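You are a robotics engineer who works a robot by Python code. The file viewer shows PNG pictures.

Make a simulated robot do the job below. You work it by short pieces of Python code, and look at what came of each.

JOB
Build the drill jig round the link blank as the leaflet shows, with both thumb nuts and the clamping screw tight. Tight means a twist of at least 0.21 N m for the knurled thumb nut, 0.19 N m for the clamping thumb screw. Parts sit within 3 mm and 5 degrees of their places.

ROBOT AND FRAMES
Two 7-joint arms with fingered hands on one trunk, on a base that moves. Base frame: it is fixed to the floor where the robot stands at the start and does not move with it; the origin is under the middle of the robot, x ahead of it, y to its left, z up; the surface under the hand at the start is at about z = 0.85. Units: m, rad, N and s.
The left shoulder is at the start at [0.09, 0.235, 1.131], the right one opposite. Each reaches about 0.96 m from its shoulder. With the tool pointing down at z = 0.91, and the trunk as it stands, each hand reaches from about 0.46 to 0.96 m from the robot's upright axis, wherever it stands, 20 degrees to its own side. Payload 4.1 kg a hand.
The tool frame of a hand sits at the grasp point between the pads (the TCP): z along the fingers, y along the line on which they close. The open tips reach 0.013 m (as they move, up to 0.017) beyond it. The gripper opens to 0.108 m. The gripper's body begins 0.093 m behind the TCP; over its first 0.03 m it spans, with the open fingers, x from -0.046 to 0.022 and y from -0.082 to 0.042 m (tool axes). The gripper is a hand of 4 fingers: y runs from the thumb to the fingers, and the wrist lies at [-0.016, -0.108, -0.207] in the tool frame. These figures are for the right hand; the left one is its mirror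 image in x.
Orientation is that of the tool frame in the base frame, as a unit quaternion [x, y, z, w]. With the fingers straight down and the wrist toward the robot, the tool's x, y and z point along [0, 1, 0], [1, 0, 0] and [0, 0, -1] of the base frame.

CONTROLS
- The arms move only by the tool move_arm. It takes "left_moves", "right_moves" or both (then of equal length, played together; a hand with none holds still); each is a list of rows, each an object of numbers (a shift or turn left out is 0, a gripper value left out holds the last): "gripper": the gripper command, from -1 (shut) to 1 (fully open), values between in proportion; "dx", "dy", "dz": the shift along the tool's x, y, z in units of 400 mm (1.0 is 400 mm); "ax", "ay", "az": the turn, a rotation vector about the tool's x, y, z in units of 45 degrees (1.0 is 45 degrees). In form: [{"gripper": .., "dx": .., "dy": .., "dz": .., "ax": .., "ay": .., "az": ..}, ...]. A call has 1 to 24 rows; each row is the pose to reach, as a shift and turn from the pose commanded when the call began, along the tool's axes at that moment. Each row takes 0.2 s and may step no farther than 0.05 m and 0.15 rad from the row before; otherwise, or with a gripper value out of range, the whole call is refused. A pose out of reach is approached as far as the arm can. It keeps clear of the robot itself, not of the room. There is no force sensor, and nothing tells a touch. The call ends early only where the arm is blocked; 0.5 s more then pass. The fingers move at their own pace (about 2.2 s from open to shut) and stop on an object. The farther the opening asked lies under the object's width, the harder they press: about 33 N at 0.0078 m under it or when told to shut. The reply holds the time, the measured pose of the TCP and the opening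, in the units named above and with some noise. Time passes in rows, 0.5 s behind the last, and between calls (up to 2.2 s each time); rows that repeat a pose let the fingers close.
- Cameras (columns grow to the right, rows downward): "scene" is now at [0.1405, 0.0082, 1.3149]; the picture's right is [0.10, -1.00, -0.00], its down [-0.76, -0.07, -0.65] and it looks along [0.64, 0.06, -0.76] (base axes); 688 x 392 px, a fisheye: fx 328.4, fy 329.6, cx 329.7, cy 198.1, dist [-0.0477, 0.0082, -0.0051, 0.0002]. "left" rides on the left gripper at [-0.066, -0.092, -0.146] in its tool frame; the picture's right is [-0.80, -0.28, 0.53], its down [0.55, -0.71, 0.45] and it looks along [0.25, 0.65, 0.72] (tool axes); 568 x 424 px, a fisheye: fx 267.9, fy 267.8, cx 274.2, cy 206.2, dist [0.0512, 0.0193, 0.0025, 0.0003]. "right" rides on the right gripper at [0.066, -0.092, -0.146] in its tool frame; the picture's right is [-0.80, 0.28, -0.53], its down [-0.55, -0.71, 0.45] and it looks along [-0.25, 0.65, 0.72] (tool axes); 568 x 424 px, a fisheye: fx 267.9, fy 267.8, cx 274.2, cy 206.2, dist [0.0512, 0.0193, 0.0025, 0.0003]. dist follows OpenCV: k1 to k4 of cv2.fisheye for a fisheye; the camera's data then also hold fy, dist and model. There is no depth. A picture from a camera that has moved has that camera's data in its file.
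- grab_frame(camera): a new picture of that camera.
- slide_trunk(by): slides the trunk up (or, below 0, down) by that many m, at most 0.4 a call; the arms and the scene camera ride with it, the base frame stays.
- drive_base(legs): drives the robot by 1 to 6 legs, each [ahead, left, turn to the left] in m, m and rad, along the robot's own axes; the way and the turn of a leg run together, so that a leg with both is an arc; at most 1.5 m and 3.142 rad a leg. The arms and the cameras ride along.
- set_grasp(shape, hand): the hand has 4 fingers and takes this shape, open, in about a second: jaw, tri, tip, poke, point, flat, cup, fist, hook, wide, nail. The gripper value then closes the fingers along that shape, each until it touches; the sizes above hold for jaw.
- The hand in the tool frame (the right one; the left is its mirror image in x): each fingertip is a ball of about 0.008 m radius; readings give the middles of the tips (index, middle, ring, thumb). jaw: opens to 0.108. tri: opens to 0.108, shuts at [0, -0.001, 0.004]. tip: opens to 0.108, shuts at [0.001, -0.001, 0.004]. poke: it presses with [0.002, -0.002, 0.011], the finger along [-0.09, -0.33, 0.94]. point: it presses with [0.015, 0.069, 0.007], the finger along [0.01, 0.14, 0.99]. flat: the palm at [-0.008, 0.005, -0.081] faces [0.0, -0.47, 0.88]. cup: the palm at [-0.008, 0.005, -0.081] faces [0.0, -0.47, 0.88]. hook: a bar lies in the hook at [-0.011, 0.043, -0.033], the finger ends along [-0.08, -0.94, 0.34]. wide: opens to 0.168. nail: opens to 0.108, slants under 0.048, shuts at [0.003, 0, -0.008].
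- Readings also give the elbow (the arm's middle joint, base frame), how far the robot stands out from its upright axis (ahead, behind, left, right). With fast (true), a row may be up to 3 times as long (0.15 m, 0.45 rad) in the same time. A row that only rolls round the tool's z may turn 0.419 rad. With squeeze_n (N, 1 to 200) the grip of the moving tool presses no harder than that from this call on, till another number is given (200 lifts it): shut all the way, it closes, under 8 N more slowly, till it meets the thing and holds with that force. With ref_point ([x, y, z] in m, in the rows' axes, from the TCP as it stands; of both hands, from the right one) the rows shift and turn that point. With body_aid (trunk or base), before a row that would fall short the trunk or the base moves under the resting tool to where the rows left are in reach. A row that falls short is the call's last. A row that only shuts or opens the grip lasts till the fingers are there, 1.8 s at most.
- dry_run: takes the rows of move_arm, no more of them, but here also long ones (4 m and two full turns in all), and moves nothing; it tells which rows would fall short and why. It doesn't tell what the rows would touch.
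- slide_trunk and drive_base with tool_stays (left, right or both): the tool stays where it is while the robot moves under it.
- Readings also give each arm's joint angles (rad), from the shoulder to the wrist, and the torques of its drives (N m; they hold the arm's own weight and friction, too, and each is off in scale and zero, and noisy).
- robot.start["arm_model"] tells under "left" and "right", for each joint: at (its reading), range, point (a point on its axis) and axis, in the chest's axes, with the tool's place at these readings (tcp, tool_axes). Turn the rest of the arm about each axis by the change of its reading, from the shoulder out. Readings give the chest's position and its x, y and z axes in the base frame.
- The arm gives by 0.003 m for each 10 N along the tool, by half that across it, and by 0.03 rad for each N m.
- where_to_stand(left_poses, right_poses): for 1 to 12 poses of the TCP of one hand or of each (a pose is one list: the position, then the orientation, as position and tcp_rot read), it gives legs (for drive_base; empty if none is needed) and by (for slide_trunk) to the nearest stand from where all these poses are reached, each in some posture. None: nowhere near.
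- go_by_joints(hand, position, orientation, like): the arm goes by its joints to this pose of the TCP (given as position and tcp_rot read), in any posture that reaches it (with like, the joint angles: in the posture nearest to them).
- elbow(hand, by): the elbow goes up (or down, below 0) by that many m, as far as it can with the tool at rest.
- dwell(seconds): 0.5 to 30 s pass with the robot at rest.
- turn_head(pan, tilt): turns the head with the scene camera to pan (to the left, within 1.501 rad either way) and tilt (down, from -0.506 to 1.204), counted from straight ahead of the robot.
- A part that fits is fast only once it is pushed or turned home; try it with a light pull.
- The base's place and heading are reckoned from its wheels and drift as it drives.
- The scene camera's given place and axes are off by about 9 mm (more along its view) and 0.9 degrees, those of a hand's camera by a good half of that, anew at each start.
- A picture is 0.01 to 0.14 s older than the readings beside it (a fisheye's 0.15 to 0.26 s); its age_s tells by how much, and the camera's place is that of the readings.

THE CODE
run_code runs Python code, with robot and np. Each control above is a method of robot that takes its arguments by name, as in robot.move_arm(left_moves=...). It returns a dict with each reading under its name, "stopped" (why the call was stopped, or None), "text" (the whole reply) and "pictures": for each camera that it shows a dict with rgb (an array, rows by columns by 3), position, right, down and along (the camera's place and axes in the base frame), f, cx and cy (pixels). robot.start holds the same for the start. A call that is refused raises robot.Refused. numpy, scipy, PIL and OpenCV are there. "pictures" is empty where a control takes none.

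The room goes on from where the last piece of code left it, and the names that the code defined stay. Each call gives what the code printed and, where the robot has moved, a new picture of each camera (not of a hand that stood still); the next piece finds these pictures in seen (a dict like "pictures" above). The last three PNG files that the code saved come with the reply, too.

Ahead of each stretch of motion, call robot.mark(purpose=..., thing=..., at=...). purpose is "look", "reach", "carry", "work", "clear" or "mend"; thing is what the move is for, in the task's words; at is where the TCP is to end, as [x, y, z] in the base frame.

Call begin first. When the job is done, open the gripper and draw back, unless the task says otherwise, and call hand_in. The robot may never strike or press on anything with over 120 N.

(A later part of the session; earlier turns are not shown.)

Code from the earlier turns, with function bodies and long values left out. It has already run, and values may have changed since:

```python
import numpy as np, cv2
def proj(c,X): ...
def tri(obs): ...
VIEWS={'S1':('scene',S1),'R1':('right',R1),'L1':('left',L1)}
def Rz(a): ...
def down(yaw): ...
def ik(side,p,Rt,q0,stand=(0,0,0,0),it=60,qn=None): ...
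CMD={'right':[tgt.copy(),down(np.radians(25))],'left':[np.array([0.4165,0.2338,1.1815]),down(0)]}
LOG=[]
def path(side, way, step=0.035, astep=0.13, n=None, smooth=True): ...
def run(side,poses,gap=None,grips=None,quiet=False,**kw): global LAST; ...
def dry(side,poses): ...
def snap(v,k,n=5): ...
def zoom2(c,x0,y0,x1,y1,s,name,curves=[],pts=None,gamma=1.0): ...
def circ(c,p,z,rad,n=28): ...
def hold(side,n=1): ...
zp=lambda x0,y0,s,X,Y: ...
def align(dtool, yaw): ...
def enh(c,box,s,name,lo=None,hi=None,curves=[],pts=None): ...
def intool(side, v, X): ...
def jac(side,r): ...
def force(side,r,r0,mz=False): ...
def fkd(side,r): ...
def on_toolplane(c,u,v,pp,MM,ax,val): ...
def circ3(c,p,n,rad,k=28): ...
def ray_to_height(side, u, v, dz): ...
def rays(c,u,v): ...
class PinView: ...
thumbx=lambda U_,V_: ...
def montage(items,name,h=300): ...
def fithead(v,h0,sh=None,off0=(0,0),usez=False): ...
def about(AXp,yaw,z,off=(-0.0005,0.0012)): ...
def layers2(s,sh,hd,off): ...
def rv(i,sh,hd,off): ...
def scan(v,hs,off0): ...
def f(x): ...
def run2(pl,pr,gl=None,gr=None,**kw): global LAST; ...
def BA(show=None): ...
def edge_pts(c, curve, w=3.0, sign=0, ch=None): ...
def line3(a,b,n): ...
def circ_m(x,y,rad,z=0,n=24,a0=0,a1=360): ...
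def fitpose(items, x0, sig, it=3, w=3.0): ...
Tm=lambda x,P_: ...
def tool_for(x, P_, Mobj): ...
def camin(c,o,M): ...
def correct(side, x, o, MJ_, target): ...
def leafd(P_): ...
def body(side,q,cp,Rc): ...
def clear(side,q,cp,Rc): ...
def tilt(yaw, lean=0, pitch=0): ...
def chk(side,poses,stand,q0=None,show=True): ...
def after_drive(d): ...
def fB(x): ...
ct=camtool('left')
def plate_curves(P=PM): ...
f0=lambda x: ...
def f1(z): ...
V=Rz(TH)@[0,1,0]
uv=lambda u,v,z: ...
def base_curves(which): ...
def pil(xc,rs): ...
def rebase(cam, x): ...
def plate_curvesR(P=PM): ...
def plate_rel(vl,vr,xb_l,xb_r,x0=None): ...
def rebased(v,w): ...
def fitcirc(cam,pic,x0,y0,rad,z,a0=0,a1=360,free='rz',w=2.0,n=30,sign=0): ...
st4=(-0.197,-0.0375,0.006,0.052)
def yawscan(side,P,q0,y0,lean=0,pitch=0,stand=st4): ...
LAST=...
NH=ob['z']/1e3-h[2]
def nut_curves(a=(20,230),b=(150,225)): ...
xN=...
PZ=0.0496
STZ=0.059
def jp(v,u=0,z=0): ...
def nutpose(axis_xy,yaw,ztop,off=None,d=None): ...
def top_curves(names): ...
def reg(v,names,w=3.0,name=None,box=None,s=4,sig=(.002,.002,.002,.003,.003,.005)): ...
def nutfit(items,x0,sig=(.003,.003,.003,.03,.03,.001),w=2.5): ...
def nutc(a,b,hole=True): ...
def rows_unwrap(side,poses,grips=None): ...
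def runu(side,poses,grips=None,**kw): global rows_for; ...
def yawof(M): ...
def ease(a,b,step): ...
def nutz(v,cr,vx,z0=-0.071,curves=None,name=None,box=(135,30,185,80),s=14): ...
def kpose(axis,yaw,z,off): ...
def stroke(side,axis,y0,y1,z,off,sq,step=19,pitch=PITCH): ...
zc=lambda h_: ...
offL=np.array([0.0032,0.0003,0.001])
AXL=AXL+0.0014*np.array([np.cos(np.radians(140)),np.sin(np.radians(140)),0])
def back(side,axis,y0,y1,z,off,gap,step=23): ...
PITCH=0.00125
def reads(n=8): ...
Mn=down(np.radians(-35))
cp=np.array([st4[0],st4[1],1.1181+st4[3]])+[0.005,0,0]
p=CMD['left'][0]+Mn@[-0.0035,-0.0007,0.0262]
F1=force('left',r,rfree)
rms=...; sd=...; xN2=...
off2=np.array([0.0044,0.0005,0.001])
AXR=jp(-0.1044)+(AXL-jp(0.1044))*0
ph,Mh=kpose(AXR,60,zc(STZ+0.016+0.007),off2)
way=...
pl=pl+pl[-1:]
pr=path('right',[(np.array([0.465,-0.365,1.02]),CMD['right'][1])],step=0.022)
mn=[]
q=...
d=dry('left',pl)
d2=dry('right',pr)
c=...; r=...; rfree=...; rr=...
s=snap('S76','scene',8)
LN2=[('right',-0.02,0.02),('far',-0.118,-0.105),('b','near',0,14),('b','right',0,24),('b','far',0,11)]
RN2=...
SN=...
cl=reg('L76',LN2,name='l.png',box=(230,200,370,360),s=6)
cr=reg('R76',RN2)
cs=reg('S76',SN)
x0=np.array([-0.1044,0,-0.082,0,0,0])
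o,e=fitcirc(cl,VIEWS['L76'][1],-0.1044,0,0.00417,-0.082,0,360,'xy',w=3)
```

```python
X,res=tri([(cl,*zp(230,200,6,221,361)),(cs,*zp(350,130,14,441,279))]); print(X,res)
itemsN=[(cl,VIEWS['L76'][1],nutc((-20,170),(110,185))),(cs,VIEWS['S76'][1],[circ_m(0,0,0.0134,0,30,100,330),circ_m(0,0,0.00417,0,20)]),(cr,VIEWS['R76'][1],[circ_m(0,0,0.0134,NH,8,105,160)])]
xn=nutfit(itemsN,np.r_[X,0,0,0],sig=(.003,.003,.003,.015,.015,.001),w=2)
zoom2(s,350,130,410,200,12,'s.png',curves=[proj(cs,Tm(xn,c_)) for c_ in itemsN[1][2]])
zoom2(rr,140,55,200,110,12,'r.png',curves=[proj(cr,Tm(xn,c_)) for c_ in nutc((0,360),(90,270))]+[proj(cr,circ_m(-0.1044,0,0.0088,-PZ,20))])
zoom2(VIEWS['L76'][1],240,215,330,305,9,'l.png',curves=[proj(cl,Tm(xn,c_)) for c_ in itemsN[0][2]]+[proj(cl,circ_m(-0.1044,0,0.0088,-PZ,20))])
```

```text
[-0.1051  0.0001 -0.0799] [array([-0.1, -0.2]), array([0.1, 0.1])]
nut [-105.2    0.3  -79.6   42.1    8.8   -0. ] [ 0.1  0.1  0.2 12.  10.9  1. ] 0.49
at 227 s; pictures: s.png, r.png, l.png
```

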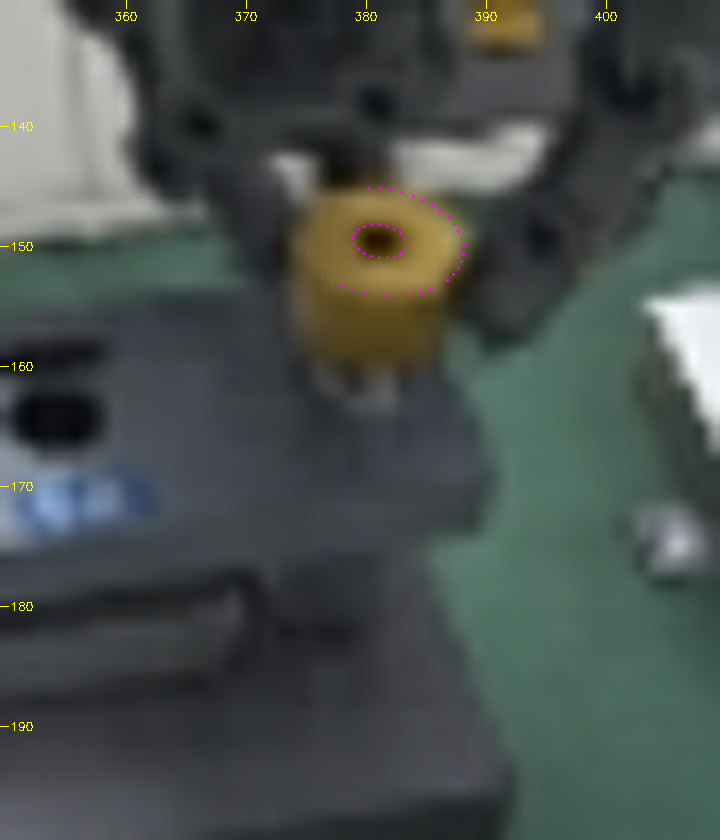

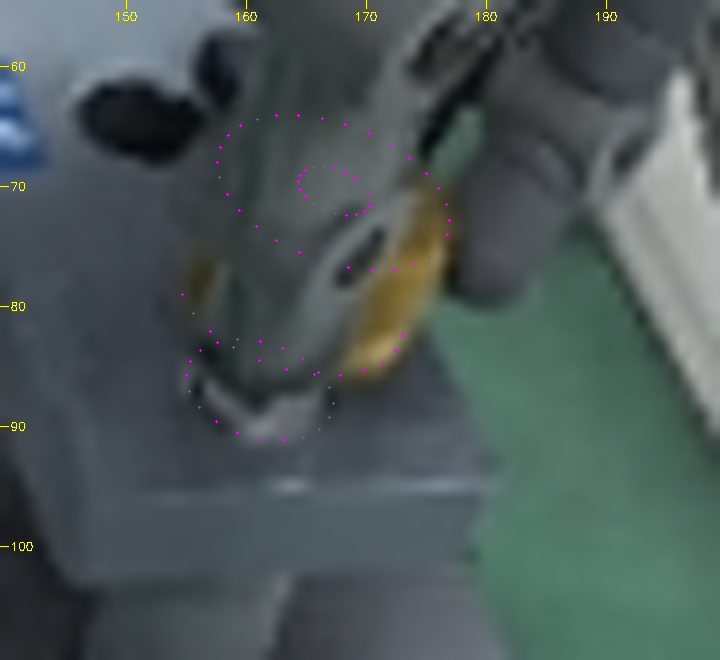

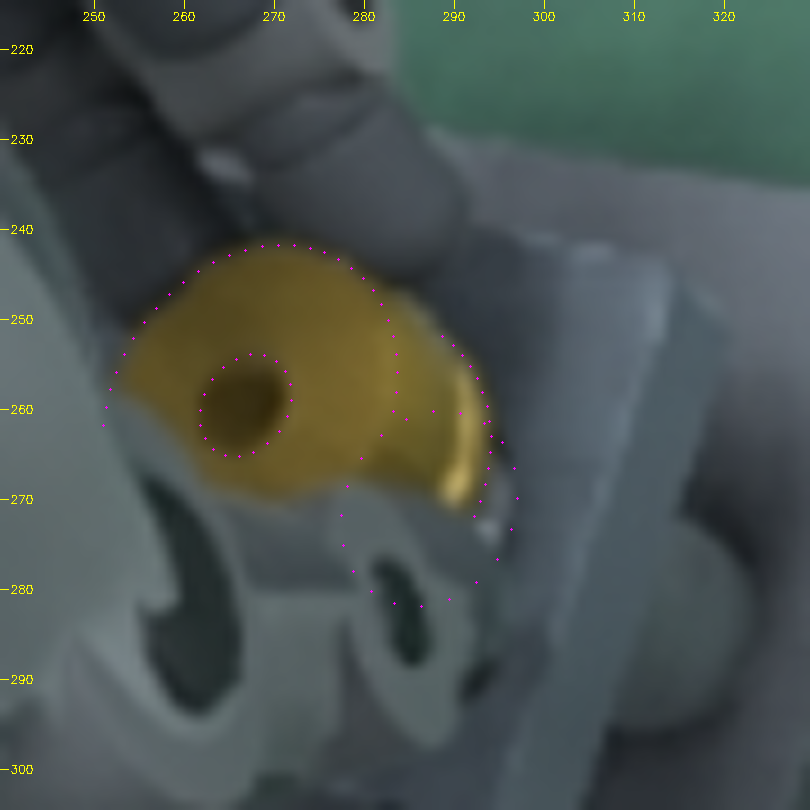

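```python
p,M=CMD['left']; p=p+V*0.0007
r=run('left',[(p-[0,0,h_],M) for h_ in(0.002,0.006,0.009,0.0108,0.0108)],squeeze_n=14)
print(force('left',r,rfree),r['left_fingertips'])
c=snap('L77','left',5); s=snap('S77','scene',6)
cl=reg('L77',LN2); cs=reg('S77',SN)
itemsN=[(cl,c,nutc((-20,170),(110,185))),(cs,s,[circ_m(0,0,0.0134,0,30,100,330),circ_m(0,0,0.00417,0,20)])]
xn=nutfit(itemsN,np.r_[-0.1044,0,-0.0715,0,0,0],sig=(.003,.003,.003,.015,.015,.001),w=2.5)
zoom2(s,350,130,410,200,12,'s.png',curves=[proj(cs,Tm(xn,c_)) for c_ in itemsN[1][2]])
zoom2(c,240,215,330,305,9,'l.png',curves=[proj(cl,Tm(xn,c_)) for c_ in itemsN[0][2]])
AXR=CMD['left'][0]+M@off2
d=robot.dry_run(left_moves=rows_unwrap('left',[kpose(AXR,60-k_*15,AXR[2],off2) for k_ in range(1,20)])); print(d['text'])
```

```text
t 228.8 stop None cmd [ 0.4269 -0.0952  0.9425] read-cmd mm [-0.  -1.2  3.3] mrad [ 2.5  1.4 -4.7] gap 0.0204 tq [19.76, 11.3, 3.66, -0.52, 0.03, -1.32, -0.24]
[ 1.5 -4.1  2.3] [[-0.0101, 0.0124, 0.004], [0.0092, 0.018, 0.0025], [0.0268, -0.0045, -0.0709], [0.0013, -0.0191, 0.0033]]
L77 reg [ -1.    0.4   2.2   0.7 -20.8  -1. ] 0.49
S77 reg [ 0.2 -2.2 -2.   1.  -0.7 -1. ] 0.39
nut [-104.7   -0.2  -70.2    9.1    1.1    0. ] [ 0.1  0.1  0.2 10.7  9.8  1. ] 0.43
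every row is in reach
left fingertips at the last pose, as now bent (base frame): [[0.425, -0.074, 0.941], [0.407, -0.084, 0.942], [0.41, -0.112, 1.016], [0.439, -0.104, 0.942]]
at 229 s; pictures: scene, left, s.png, l.png
```

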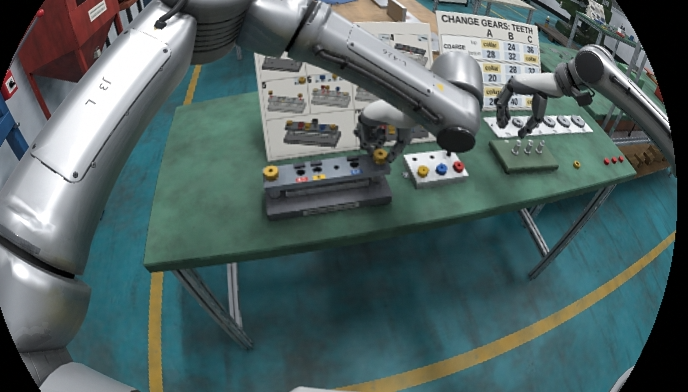

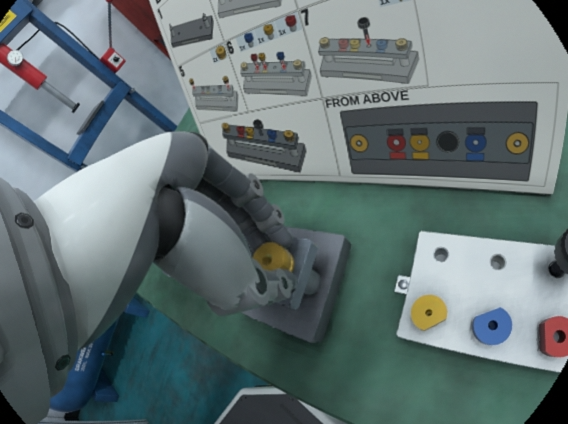

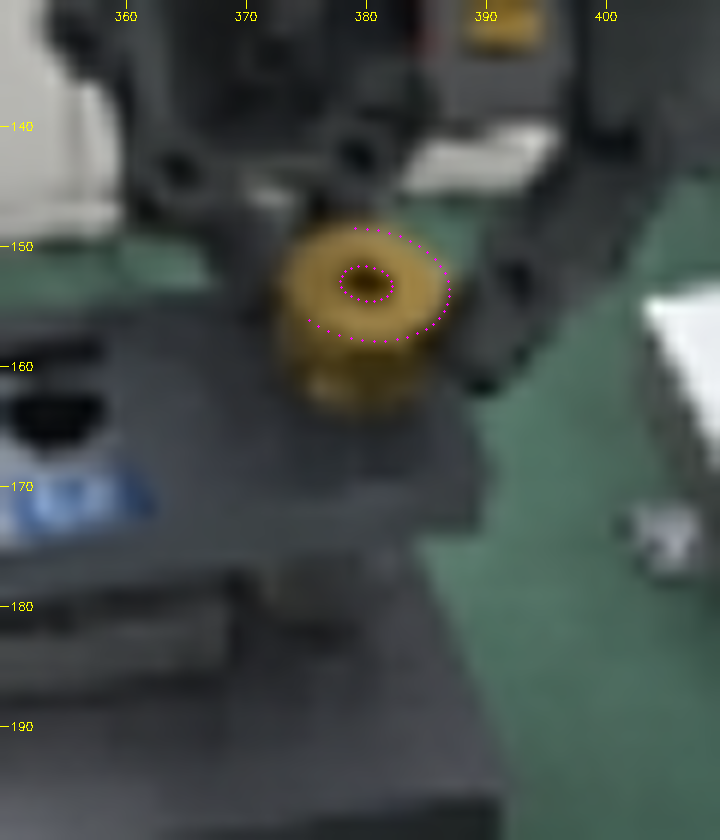

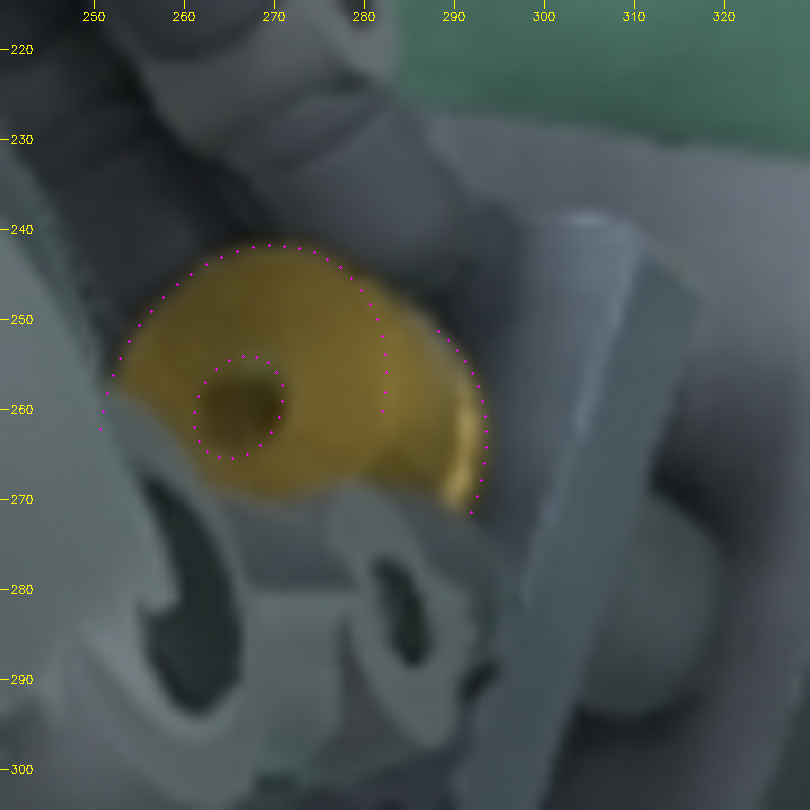

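```python
robot.mark(purpose='work',thing='knurled thumb nut',at=jp(-0.1044,0,0.066).tolist())
z0=AXR[2]-0.001
ys=np.r_[55,45,33,20,np.linspace(4,-172,12),-184,-190]
ps=[kpose(AXR,y,z0-PITCH*(60-y)/360,off2) for y in ys]
r=runu('left',ps); print(r['left_fingertips'],r['left_joint angles'])
k=78
rr=snap('R%d'%k,'right',5); c=snap('L%d'%k,'left',4); s=snap('S%d'%k,'scene',5); cr=reg('R%d'%k,RN2)
cuR=[circ_m(0,0,0.0134,0,16,-30,60),circ_m(0,0,0.00417,0,20),circ_m(0,0,0.0134,NH,14,140,220)]
z_,e=nutz('R%d'%k,cr,-0.1044,z0=-0.0705,curves=cuR,name='b.png',box=(140,55,200,110),s=12); print(z_,e); k+=1
zoom2(c,220,195,340,315,7,'a.png',curves=[proj(ct,Tm(xN,cu)) for cu in nut_curves()])
```

```text
t 233.1 stop None cmd [ 0.4246 -0.0883  0.9406] read-cmd mm [0.5 0.1 4.5] mrad [ 1.8  4.1 -1.2] gap 0.0193 tq [24.56, 10.02, 1.0, -4.41, 1.09, -0.1, -0.12]
[[-0.009, 0.0125, 0.0051], [0.0093, 0.0211, 0.0031], [0.0268, -0.0045, -0.0709], [-0.0008, -0.017, 0.0022]] [1.752, 0.068, -2.274, 0.438, -0.351, 1.909, 0.325]
R78 reg [-4.1 -0.9 -1.9 -0.9 -6.6  4.7] 0.51
[-104.38   -0.13  -69.54] 0.47
at 233 s; pictures: scene, left, b.png, a.png
```

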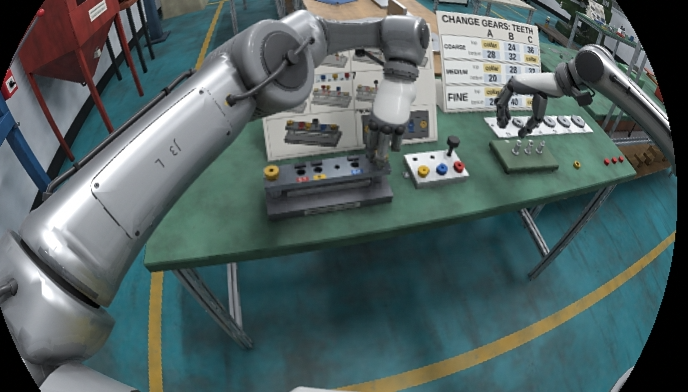

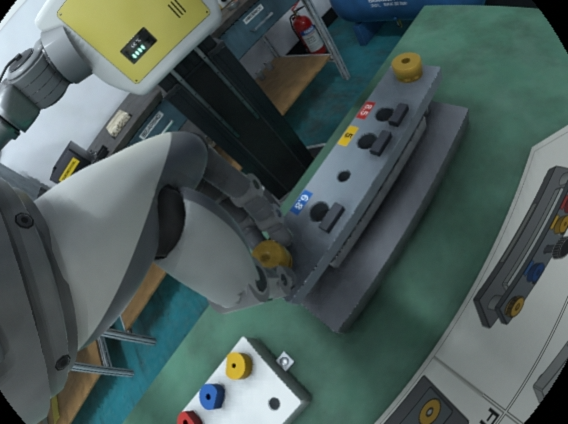

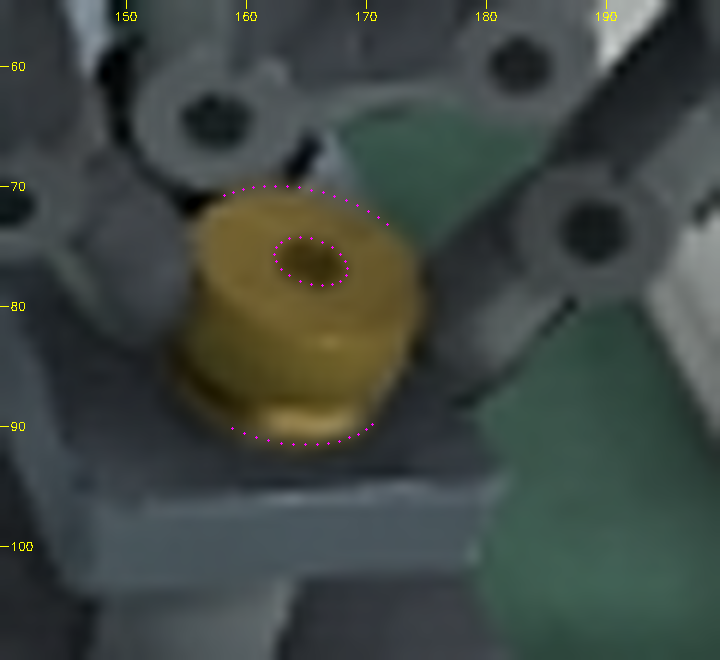

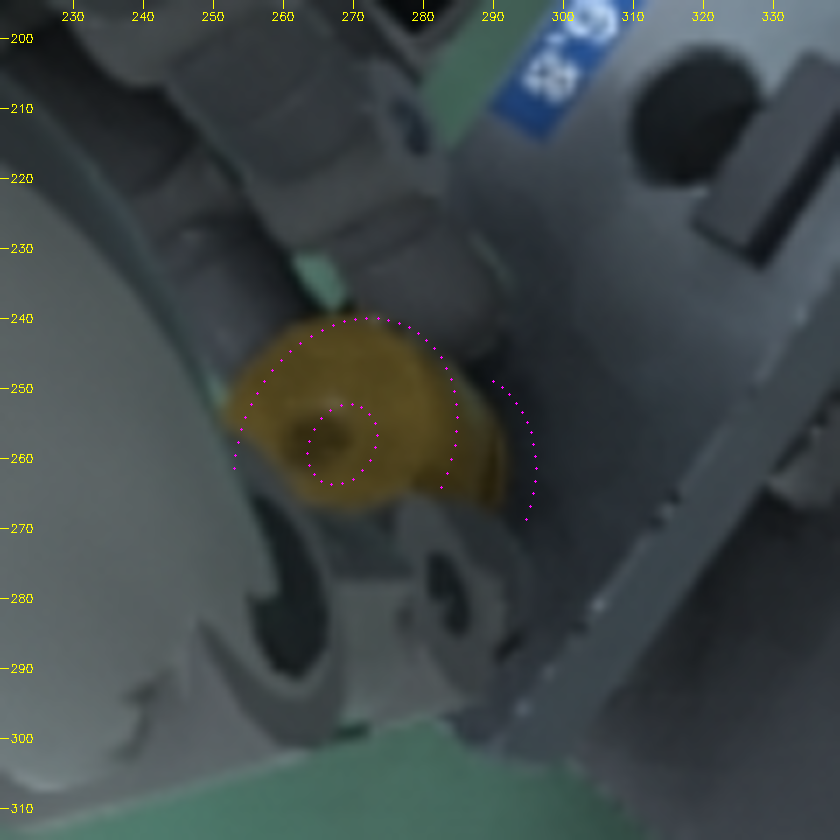

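```python
def shift(a,b,box):
    g=lambda v:cv2.GaussianBlur(VIEWS[v][1]['rgb'].astype(np.float32).mean(2),(0,0),0.8)
    A,B=g(a),g(b); hp=lambda I:np.log(I+5)-cv2.GaussianBlur(np.log(I+5),(0,0),3)
    A,B=hp(A),hp(B); x0,y0,x1,y1=box; m=4
    res=cv2.matchTemplate(cv2.resize(B[y0-m:y1+m,x0-m:x1+m],None,fx=8,fy=8,interpolation=cv2.INTER_CUBIC),cv2.resize(A[y0:y1,x0:x1],None,fx=8,fy=8,interpolation=cv2.INTER_CUBIC),cv2.TM_CCOEFF_NORMED)
    _,mx,_,l=cv2.minMaxLoc(res); return np.array(l)/8-m,round(mx,2)
for nm,box in(('rack',(150,150,230,215)),('base near right',(110,108,140,140)),('base near left',(88,22,112,50)),('left nut',(116,4,142,20))): print(nm,shift('R76','R78',box))
for nm,box in(('rack',(405,160,470,190)),('base near left',(260,195,290,225)),('base near right',(375,190,400,212))): print(nm,shift('S54','S78',box))
d=robot.dry_run(left_moves=rows_unwrap('left',[kpose(AXR,y,z0,offL) for y in np.linspace(-182,60,13)])); print(d['text'])
print(LAST['text'][-420:])
cr=reg('R78',RN2,name='r.png',box=(85,0,200,140),s=7)
```

```text
rack (array([0.375, 0.75 ]), 0.99)
base near right (array([ 1.75 , -0.125]), 0.71)
base near left (array([-0.25 , -0.125]), 0.94)
left nut (array([0.375, 0.5  ]), 0.91)
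rack (array([-0.75 , -0.375]), 0.97)
base near left (array([-1.375,  0.5  ]), 0.84)
base near right (array([-0.875, -0.25 ]), 0.97)
every row is in reach
left fingertips at the last pose, as now bent (base frame): [[0.441, -0.088, 0.939], [0.427, -0.072, 0.941], [0.4, -0.085, 1.015], [0.417, -0.109, 0.942]]
.32, 0.05, -0.78, 1.11, 0.07]
right_elbow: [0.0919, -0.5985, 1.2205]
left joints allow a turn about the tool's z of: [3.491, -3.316]
trunk travel left (down, up): [-0.676, 0.264]
robot x, y, heading: [-0.1976, -0.0374, 0.005]
stands out: [0.806, 0.289, 0.315, 0.639]
chest position: [-0.1925, -0.0419, 1.1696]
chest axes: [[1.0, 0.007, -0.004], [-0.007, 1.0, 0.002], [0.004, -0.0019, 1.0]]
head pan, tilt: [0.096, 0.864]
R78 reg [-4.1 -0.9 -1.9 -0.9 -6.6  4.7] 0.51
at 233 s; pictures: scene, r.png
```

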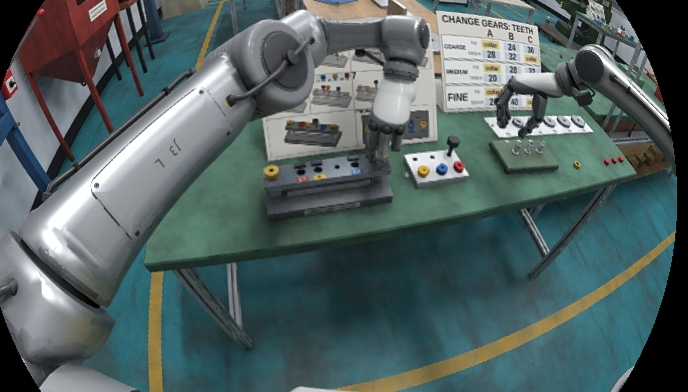

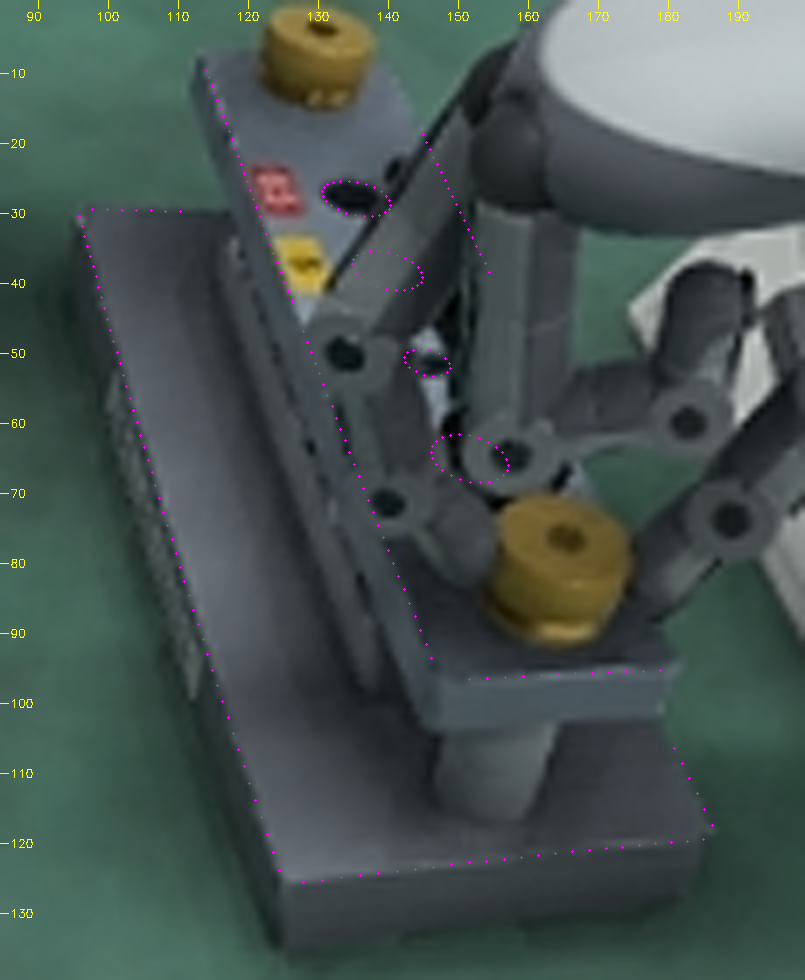

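```python
RN3=['red',('near',-0.115,-0.075),('near',0.02,0.11),('right',-0.02,0.02),('b','near',0,50),('b','right',0,24),('b','far',0,5),('b','left',0,7)]
def rmeas(k_,z0_):
    rr=snap('R%d'%k_,'right',5) if 'R%d'%k_ not in VIEWS else None
    cr=reg('R%d'%k_,RN3,sig=(.002,.002,.002,.001,.001,.002))
    z_,e=nutz('R%d'%k_,cr,-0.1044,z0=z0_,curves=cuR,name='b.png',box=(140,55,200,110),s=12); z2,e2=nutz('R%d'%k_,cr,-0.1044,z0=z0_,curves=cuR[1:2]); print(z_,e,z2); return -z_[2]/1000
hR=rmeas(78,-0.0695)
offL=np.array([0.0035,0.0007,0.001]); AXR=AXR+0.0007*np.array([np.cos(np.radians(170)),np.sin(np.radians(170)),0])
zR=0.9425+0.0003
r=back('left',AXR,-190,60,zR,offL,0.038); print(r['left_joint angles'])
c=snap('L79','left',4); zoom2(c,220,195,340,315,7,'a.png',curves=[proj(ct,Tm(xN,cu)) for cu in nut_curves()])
```

```text
R78 reg [-3.1 -0.6 -1.1 -0.1 -1.3  2. ] 0.41
[-104.38   -0.43  -70.42] 0.46 [-104.39   -0.27  -70.05]
t 237.4 stop None cmd [ 0.4254 -0.0948  0.9438] read-cmd mm [-1.4  0.7  2.5] mrad [-3.3  3.  -2.8] gap 0.0371 tq [20.73, 11.68, 2.74, -3.39, -0.52, -0.71, -0.09]
[2.128, 0.182, -2.058, 1.604, 1.824, -1.321, 2.644]
at 237 s; pictures: scene, left, b.png, a.png
```

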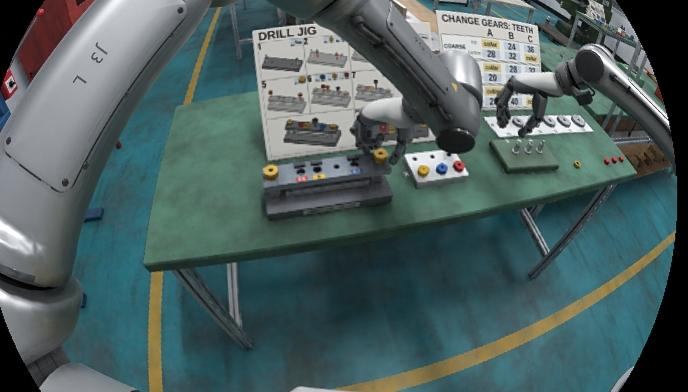

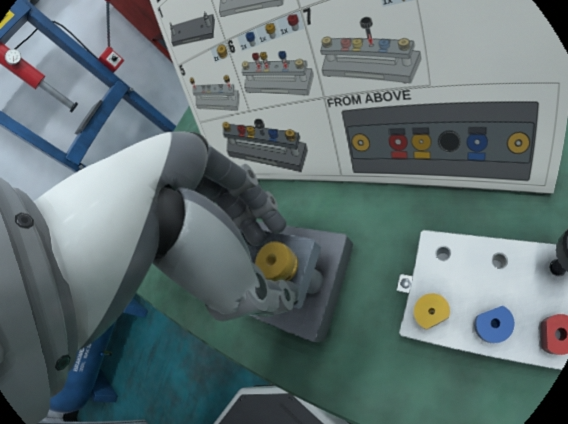

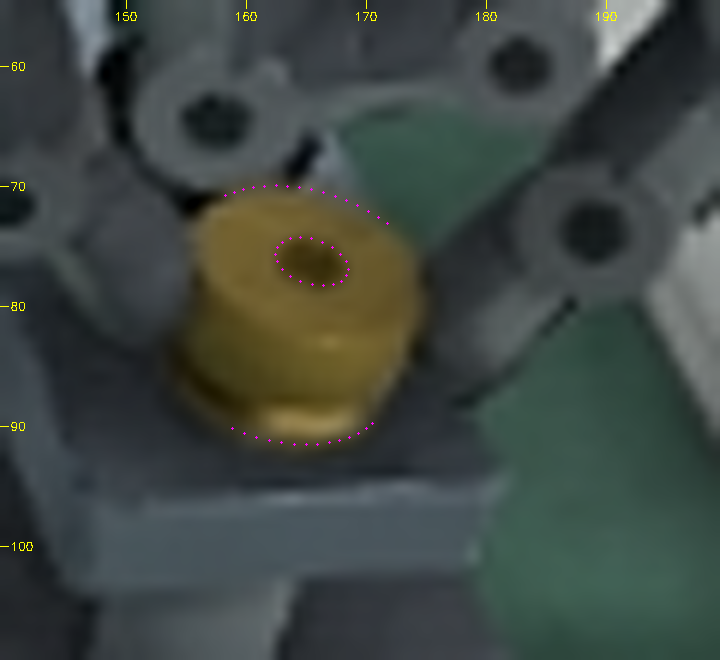

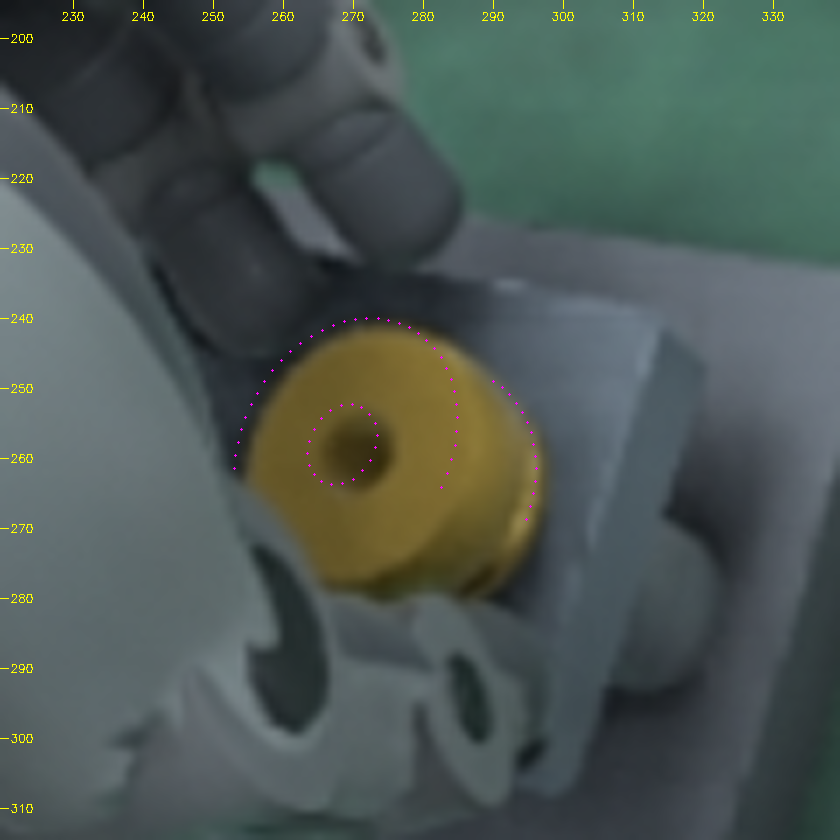

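```python
def stroke(side,axis,y0,y1,z,off,sq,step=19,pitch=PITCH):
    ys=ease(y0,y1,step); ps=[kpose(axis,y0,z,off)]*2+[kpose(axis,y,z-pitch*(y0-y)/360,off) for y in ys]
    return runu(side,ps,grips=[-1]*len(ps),squeeze_n=sq)
hR=0.0702; k=80; hist=[]
for i in range(3):
    if i>0:
        r=back('left',AXR,-190,60,zc(hR)+0.001,offL,0.038); print(r['left_joint angles'])
        if r['stopped']: break
    r=stroke('left',AXR,60,-190,zc(hR)+0.001,offL,15,step=17); print(r['left_fingertips'],r['left_joint angles'])
    hm=rmeas(k,-hR+0.0008); k+=1; hist.append(hm); hR-=0.00085
    if r['stopped'] or abs(hm-hR)>0.0009 or r['left_joint torques'][6]<-0.45: break
c=snap('L%d'%(k-1),'left',4); zoom2(c,220,195,340,315,7,'a.png',curves=[proj(ct,Tm(xN,cu)) for cu in nut_curves()])
print(hist)
```

```text
t 241.4 stop None cmd [ 0.424  -0.0891  0.9416] read-cmd mm [ 0.1 -0.1  2.2] mrad [ 1.8  4.1 -2.4] gap 0.0188 tq [26.6, 10.21, 0.99, -4.85, 1.49, 0.37, -0.05]
[[-0.0108, 0.013, 0.0041], [0.01, 0.0196, 0.0037], [0.0272, -0.0037, -0.0714], [0.0008, -0.0174, 0.0034]] [1.756, 0.073, -2.253, 0.447, -0.368, 1.909, 0.333]
R80 reg [-2.7 -1.6 -1.7 -0.  -0.5  1.9] 0.38
[-104.38   -0.69  -70.15] 0.46 [-104.39   -0.28  -69.42]
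t 245.7 stop None cmd [ 0.4254 -0.0948  0.9416] read-cmd mm [ 0.3 -0.1  3.7] mrad [-5.3  3.5  3.6] gap 0.0387 tq [20.11, 11.88, 2.4, -3.03, -0.54, -0.68, -0.09]
[2.122, 0.182, -2.058, 1.599, 1.826, -1.321, 2.644]
t 250.4 stop None cmd [ 0.424  -0.0891  0.9408] read-cmd mm [-0.6 -0.6  1.9] mrad [-6.4  7.7 -6.8] gap 0.019 tq [27.3, 11.83, 0.63, -5.84, 0.89, -0.29, -0.08]
[[-0.0097, 0.0136, 0.0053], [0.0101, 0.019, 0.0054], [0.0267, -0.004, -0.0711], [0.0009, -0.0188, 0.002]] [1.744, 0.07, -2.234, 0.433, -0.386, 1.915, 0.328]
R81 reg [-2.2 -1.7 -1.6 -0.  -0.8  1.7] 0.42
[-104.38   -0.54  -68.87] 0.41 [-104.4    -0.14  -68.33]
t 254.8 stop None cmd [ 0.4254 -0.0948  0.9408] read-cmd mm [-1.1 -0.3  2.7] mrad [ 1.9 -0.5  1.6] gap 0.0377 tq [20.49, 12.43, 2.93, -2.8, -0.48, -0.68, -0.14]
[2.121, 0.171, -2.061, 1.595, 1.824, -1.323, 2.648]
t 259.6 stop None cmd [ 0.424  -0.0891  0.9399] read-cmd mm [ 0.2 -1.4  2.5] mrad [-3.6  7.4 -2.4] gap 0.0181 tq [26.7, 13.55, -0.16, -5.93, 0.4, -0.15, -0.04]
[[-0.0102, 0.0144, 0.0043], [0.0097, 0.0182, 0.0045], [0.0282, -0.0046, -0.0709], [0.0004, -0.018, 0.0027]] [1.749, 0.065, -2.271, 0.428, -0.351, 1.918, 0.321]
R82 reg [-2.9 -1.7 -2.1 -0.1 -0.7  2.8] 0.41
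[-104.39   -0.27  -67.92] 0.46 [-104.4     0.03  -67.71]
[np.float64(0.07015), np.float64(0.06887), np.float64(0.06792000000000001)]
at 260 s; pictures: scene, left, b.png, a.png
```

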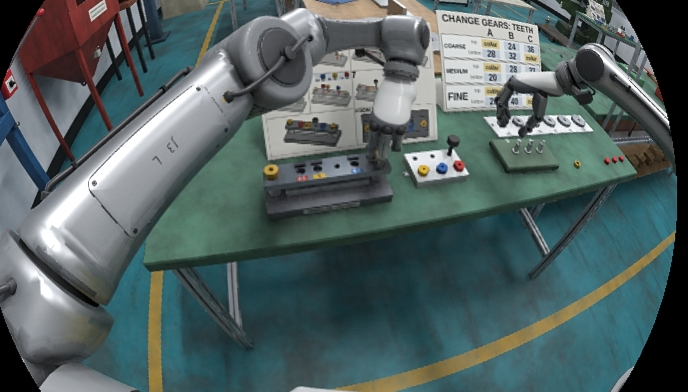

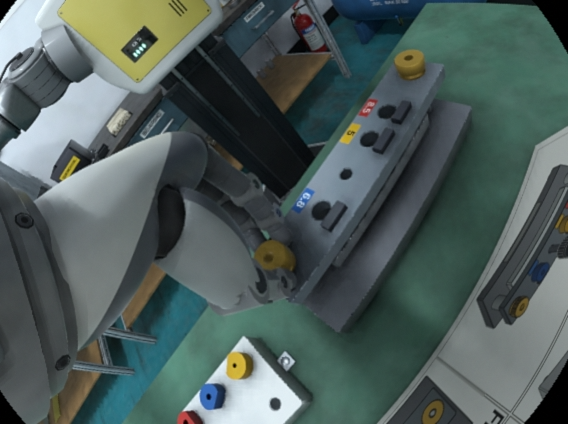

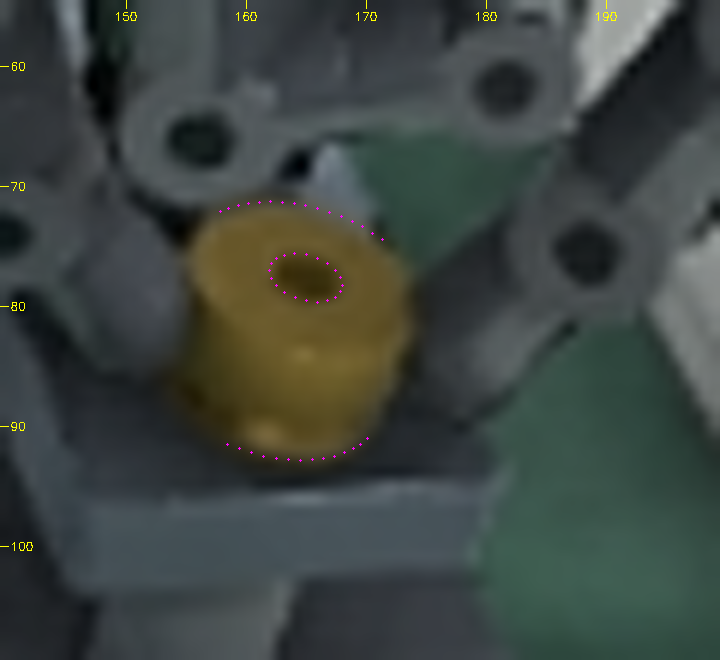

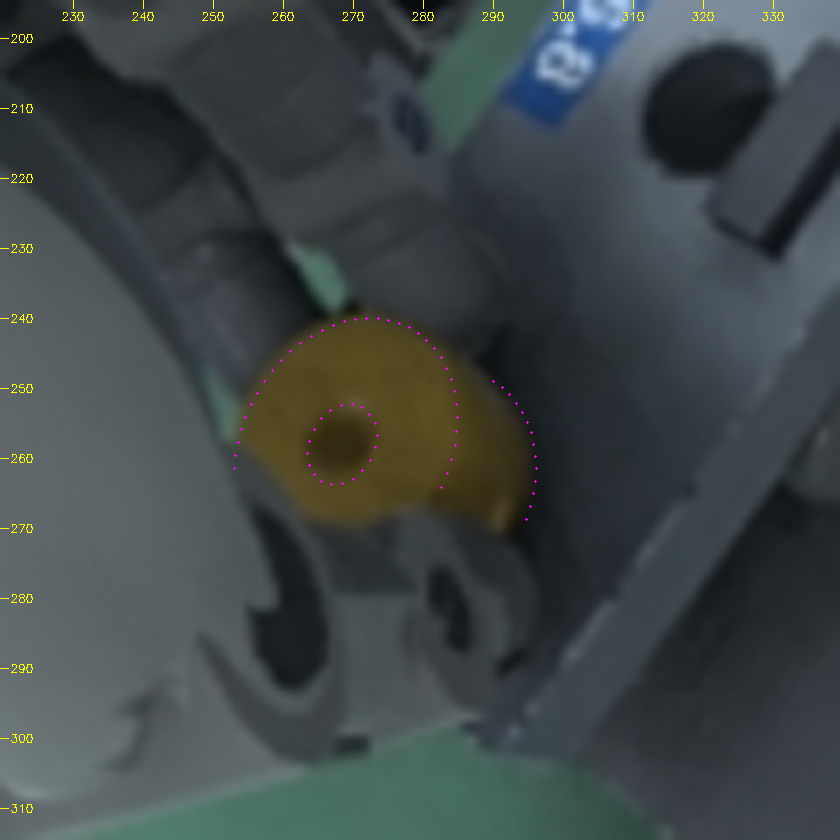

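```python
ends=[l['r'] for l in LOG if l['side']=='left' and abs(yawof(l['cmd'][1])-170)<1]
refR=dict(ends[-1]); refR['left_joint torques']=np.mean([e['left_joint torques'] for e in ends[1:]],0)
for i in range(2):
    r=back('left',AXR,-190,60,zc(hR)+0.001,offL,0.038)
    if r['stopped']: break
    r=stroke('left',AXR,60,-190,zc(hR)+0.001,offL,15,step=17); W=force('left',r,refR,mz=True); print(r['left_fingertips'],r['left_joint angles'],'wrench',W)
    hm=rmeas(k,-hR+0.0008); k+=1; hist.append(hm); hR-=0.00085
    if r['stopped'] or W[3]>0.17: break
print(hist)
```

```text
t 264.0 stop None cmd [ 0.4254 -0.0948  0.9399] read-cmd mm [-1.3  0.8  1.4] mrad [0.5 1.9 1.6] gap 0.0387 tq [20.32, 11.69, 3.1, -2.94, -0.59, -0.68, -0.11]
t 268.7 stop None cmd [ 0.424  -0.0891  0.9391] read-cmd mm [-1.  -1.8  2. ] mrad [2.  6.9 0.4] gap 0.0199 tq [26.99, 11.67, 0.32, -5.62, 0.88, 0.19, -0.04]
[[-0.0093, 0.0142, 0.0038], [0.0087, 0.0191, 0.0039], [0.0269, -0.0052, -0.0717], [0.0014, -0.0182, 0.003]] [1.742, 0.061, -2.265, 0.426, -0.358, 1.913, 0.328] wrench [ 0.44 -0.57 -0.58  0.02]
R83 reg [-1.2 -1.  -1.1 -0.2 -1.3  2. ] 0.5
[-104.39   -0.33  -67.16] 0.51 [-104.4     0.03  -66.36]
t 273.0 stop None cmd [ 0.4254 -0.0948  0.9391] read-cmd mm [-0.6 -1.   1.9] mrad [-1.4  2.4  1.6] gap 0.0359 tq [20.14, 11.96, 2.74, -2.87, -0.52, -0.72, -0.1]
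t 278.0 stop None cmd [ 0.424  -0.0891  0.9382] read-cmd mm [ 0.2 -1.7  1. ] mrad [ 2.3  9.7 -4. ] gap 0.0202 tq [26.68, 11.61, 0.75, -5.69, 1.15, -0.03, -0.17]
[[-0.0087, 0.0141, 0.0043], [0.0104, 0.019, 0.0042], [0.0272, -0.0043, -0.0704], [0.0014, -0.018, 0.0017]] [1.733, 0.061, -2.244, 0.414, -0.382, 1.923, 0.326] wrench [ 0.05  0.9  -0.45  0.09]
R84 reg [-3.3 -1.7 -2.1  0.2 -0.5  2.9] 0.42
[-104.38   -1.02  -67.06] 0.54 [-104.39   -0.19  -66.04]
[np.float64(0.07015), np.float64(0.06887), np.float64(0.06792000000000001), np.float64(0.06716), np.float64(0.06706000000000001)]
at 278 s; pictures: scene, b.png
```

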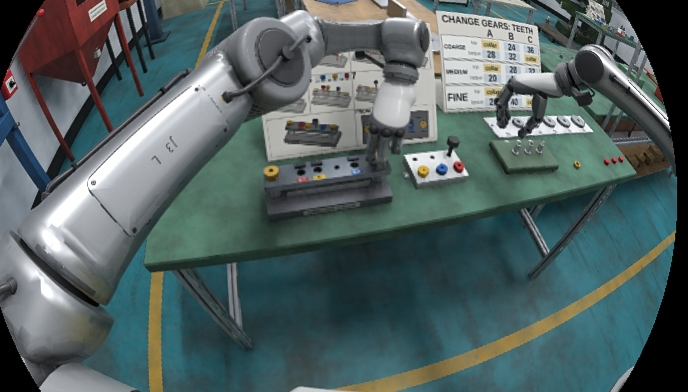

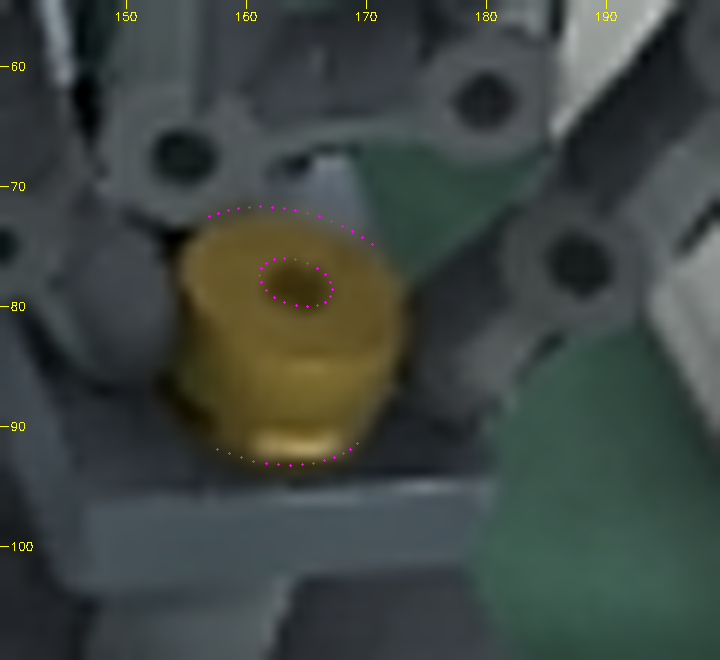

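```python
hR=0.0662
r=back('left',AXR,-190,-95,zc(hR)+0.001,offL,0.038); print(r['left_joint angles'])
r=stroke('left',AXR,-95,-140,zc(hR)+0.001,offL,18,step=10); print(r['left_fingertips'],r['left_joint angles']); rT=r
hm=rmeas(k,-hR); k+=1
c=snap('L%d'%(k-1),'left',4); zoom2(c,220,195,340,315,7,'a.png',curves=[proj(ct,Tm(xN,cu)) for cu in nut_curves()])
```

```text
t 280.9 stop None cmd [ 0.4193 -0.0914  0.9385] read-cmd mm [-0.4 -2.2  2. ] mrad [ 2.  -0.1  1.2] gap 0.0405 tq [23.62, 8.67, 5.72, -1.47, 1.49, -0.03, -0.09]
[1.84, 0.602, -2.136, 1.431, -0.15, 0.6, 1.693]
t 284.4 stop None cmd [ 0.421  -0.0893  0.9383] read-cmd mm [-0.1 -0.9  2. ] mrad [-1.   2.7  6.2] gap 0.0179 tq [26.77, 9.14, 5.44, -2.45, 2.03, 0.14, -0.26]
[[-0.0102, 0.0152, 0.0038], [0.0085, 0.0199, 0.0036], [0.0273, -0.0052, -0.0708], [0.0005, -0.0167, 0.0034]] [1.752, 0.396, -2.072, 0.967, -0.232, 1.306, 1.119]
R85 reg [-1.3 -2.6 -1.1  0.9 -0.2  1. ] 0.42
[-104.38   -1.31  -65.92] 0.52 [-104.4    -0.06  -65.45]
at 284 s; pictures: scene, left, b.png, a.png
```

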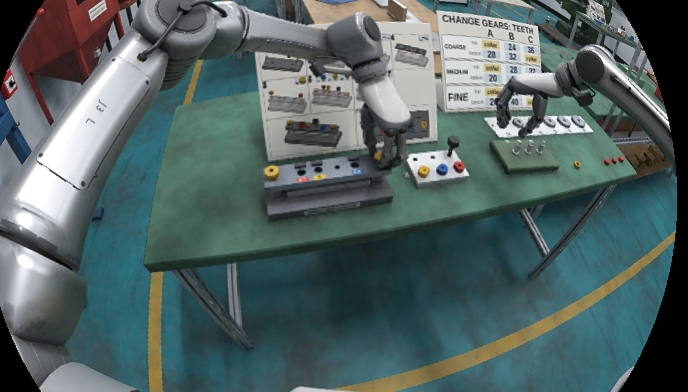

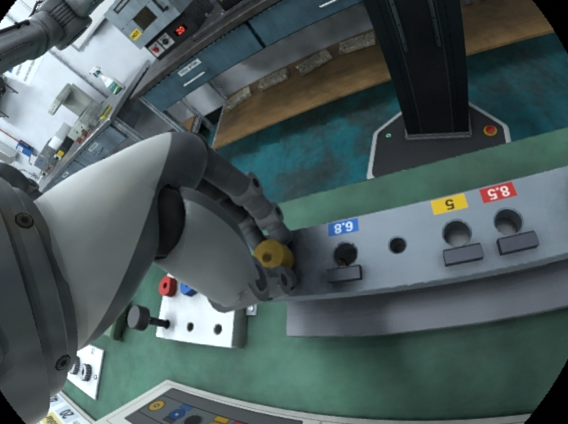

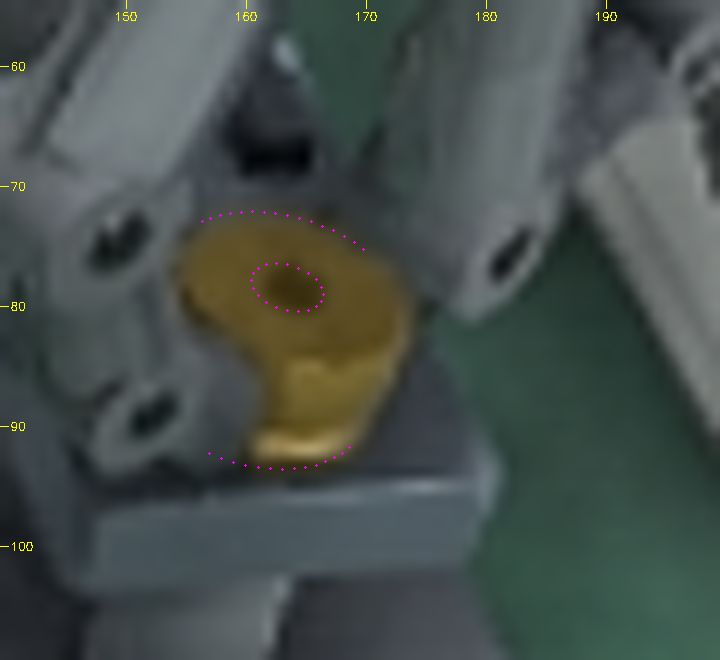

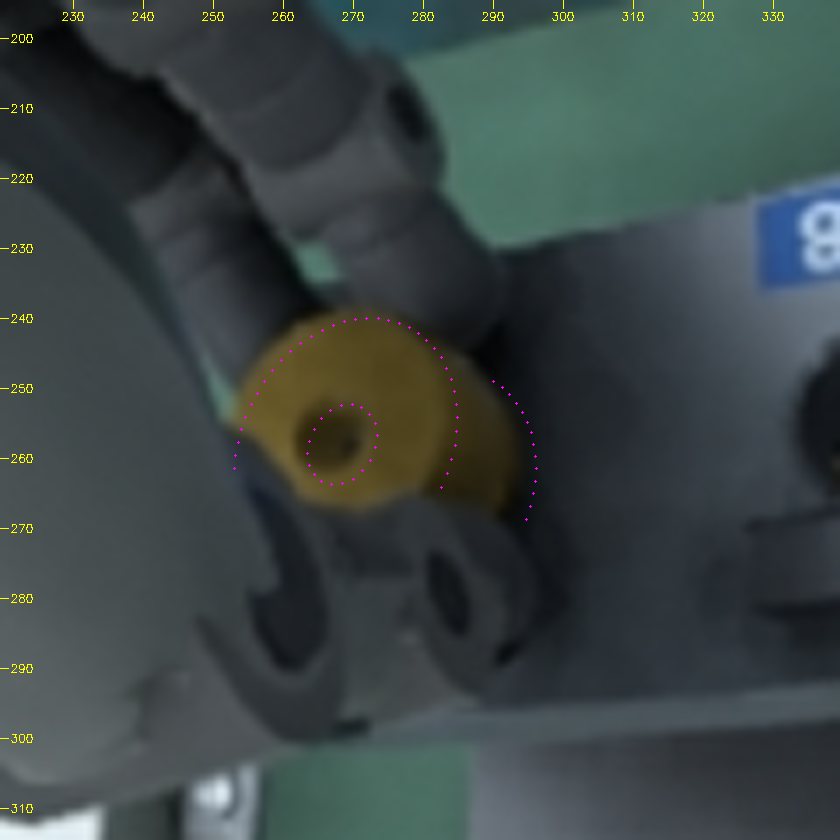

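```python
ys=ease(-140,-170,10); ps=[kpose(AXR,y,zc(hR)+0.0008,offL) for y in ys]
r=runu('left',ps,grips=[-1]*len(ps),squeeze_n=20); print(r['left_fingertips'],r['left_joint angles']); rT=r
hm=rmeas(k,-hR); k+=1
c=snap('L%d'%(k-1),'left',4); zoom2(c,220,195,340,315,7,'a.png',curves=[proj(ct,Tm(xN,cu)) for cu in nut_curves()])
```

```text
t 285.7 stop None cmd [ 0.4228 -0.0888  0.9383] read-cmd mm [1.5 1.4 1.2] mrad [1.3 1.5 8.1] gap 0.0185 tq [27.4, 7.46, 4.31, -3.69, 2.59, -0.3, -0.57]
[[-0.0086, 0.0141, 0.0043], [0.0095, 0.0208, 0.0037], [0.0273, -0.0052, -0.0708], [0.0004, -0.0148, 0.002]] [1.731, 0.199, -2.121, 0.621, -0.333, 1.717, 0.688]
R86 reg [-2.2 -1.4 -2.9  0.2  0.1  5. ] 0.42
[-104.38   -1.02  -65.77] 0.54 [-104.39   -0.16  -65.56]
at 286 s; pictures: scene, left, b.png, a.png
```

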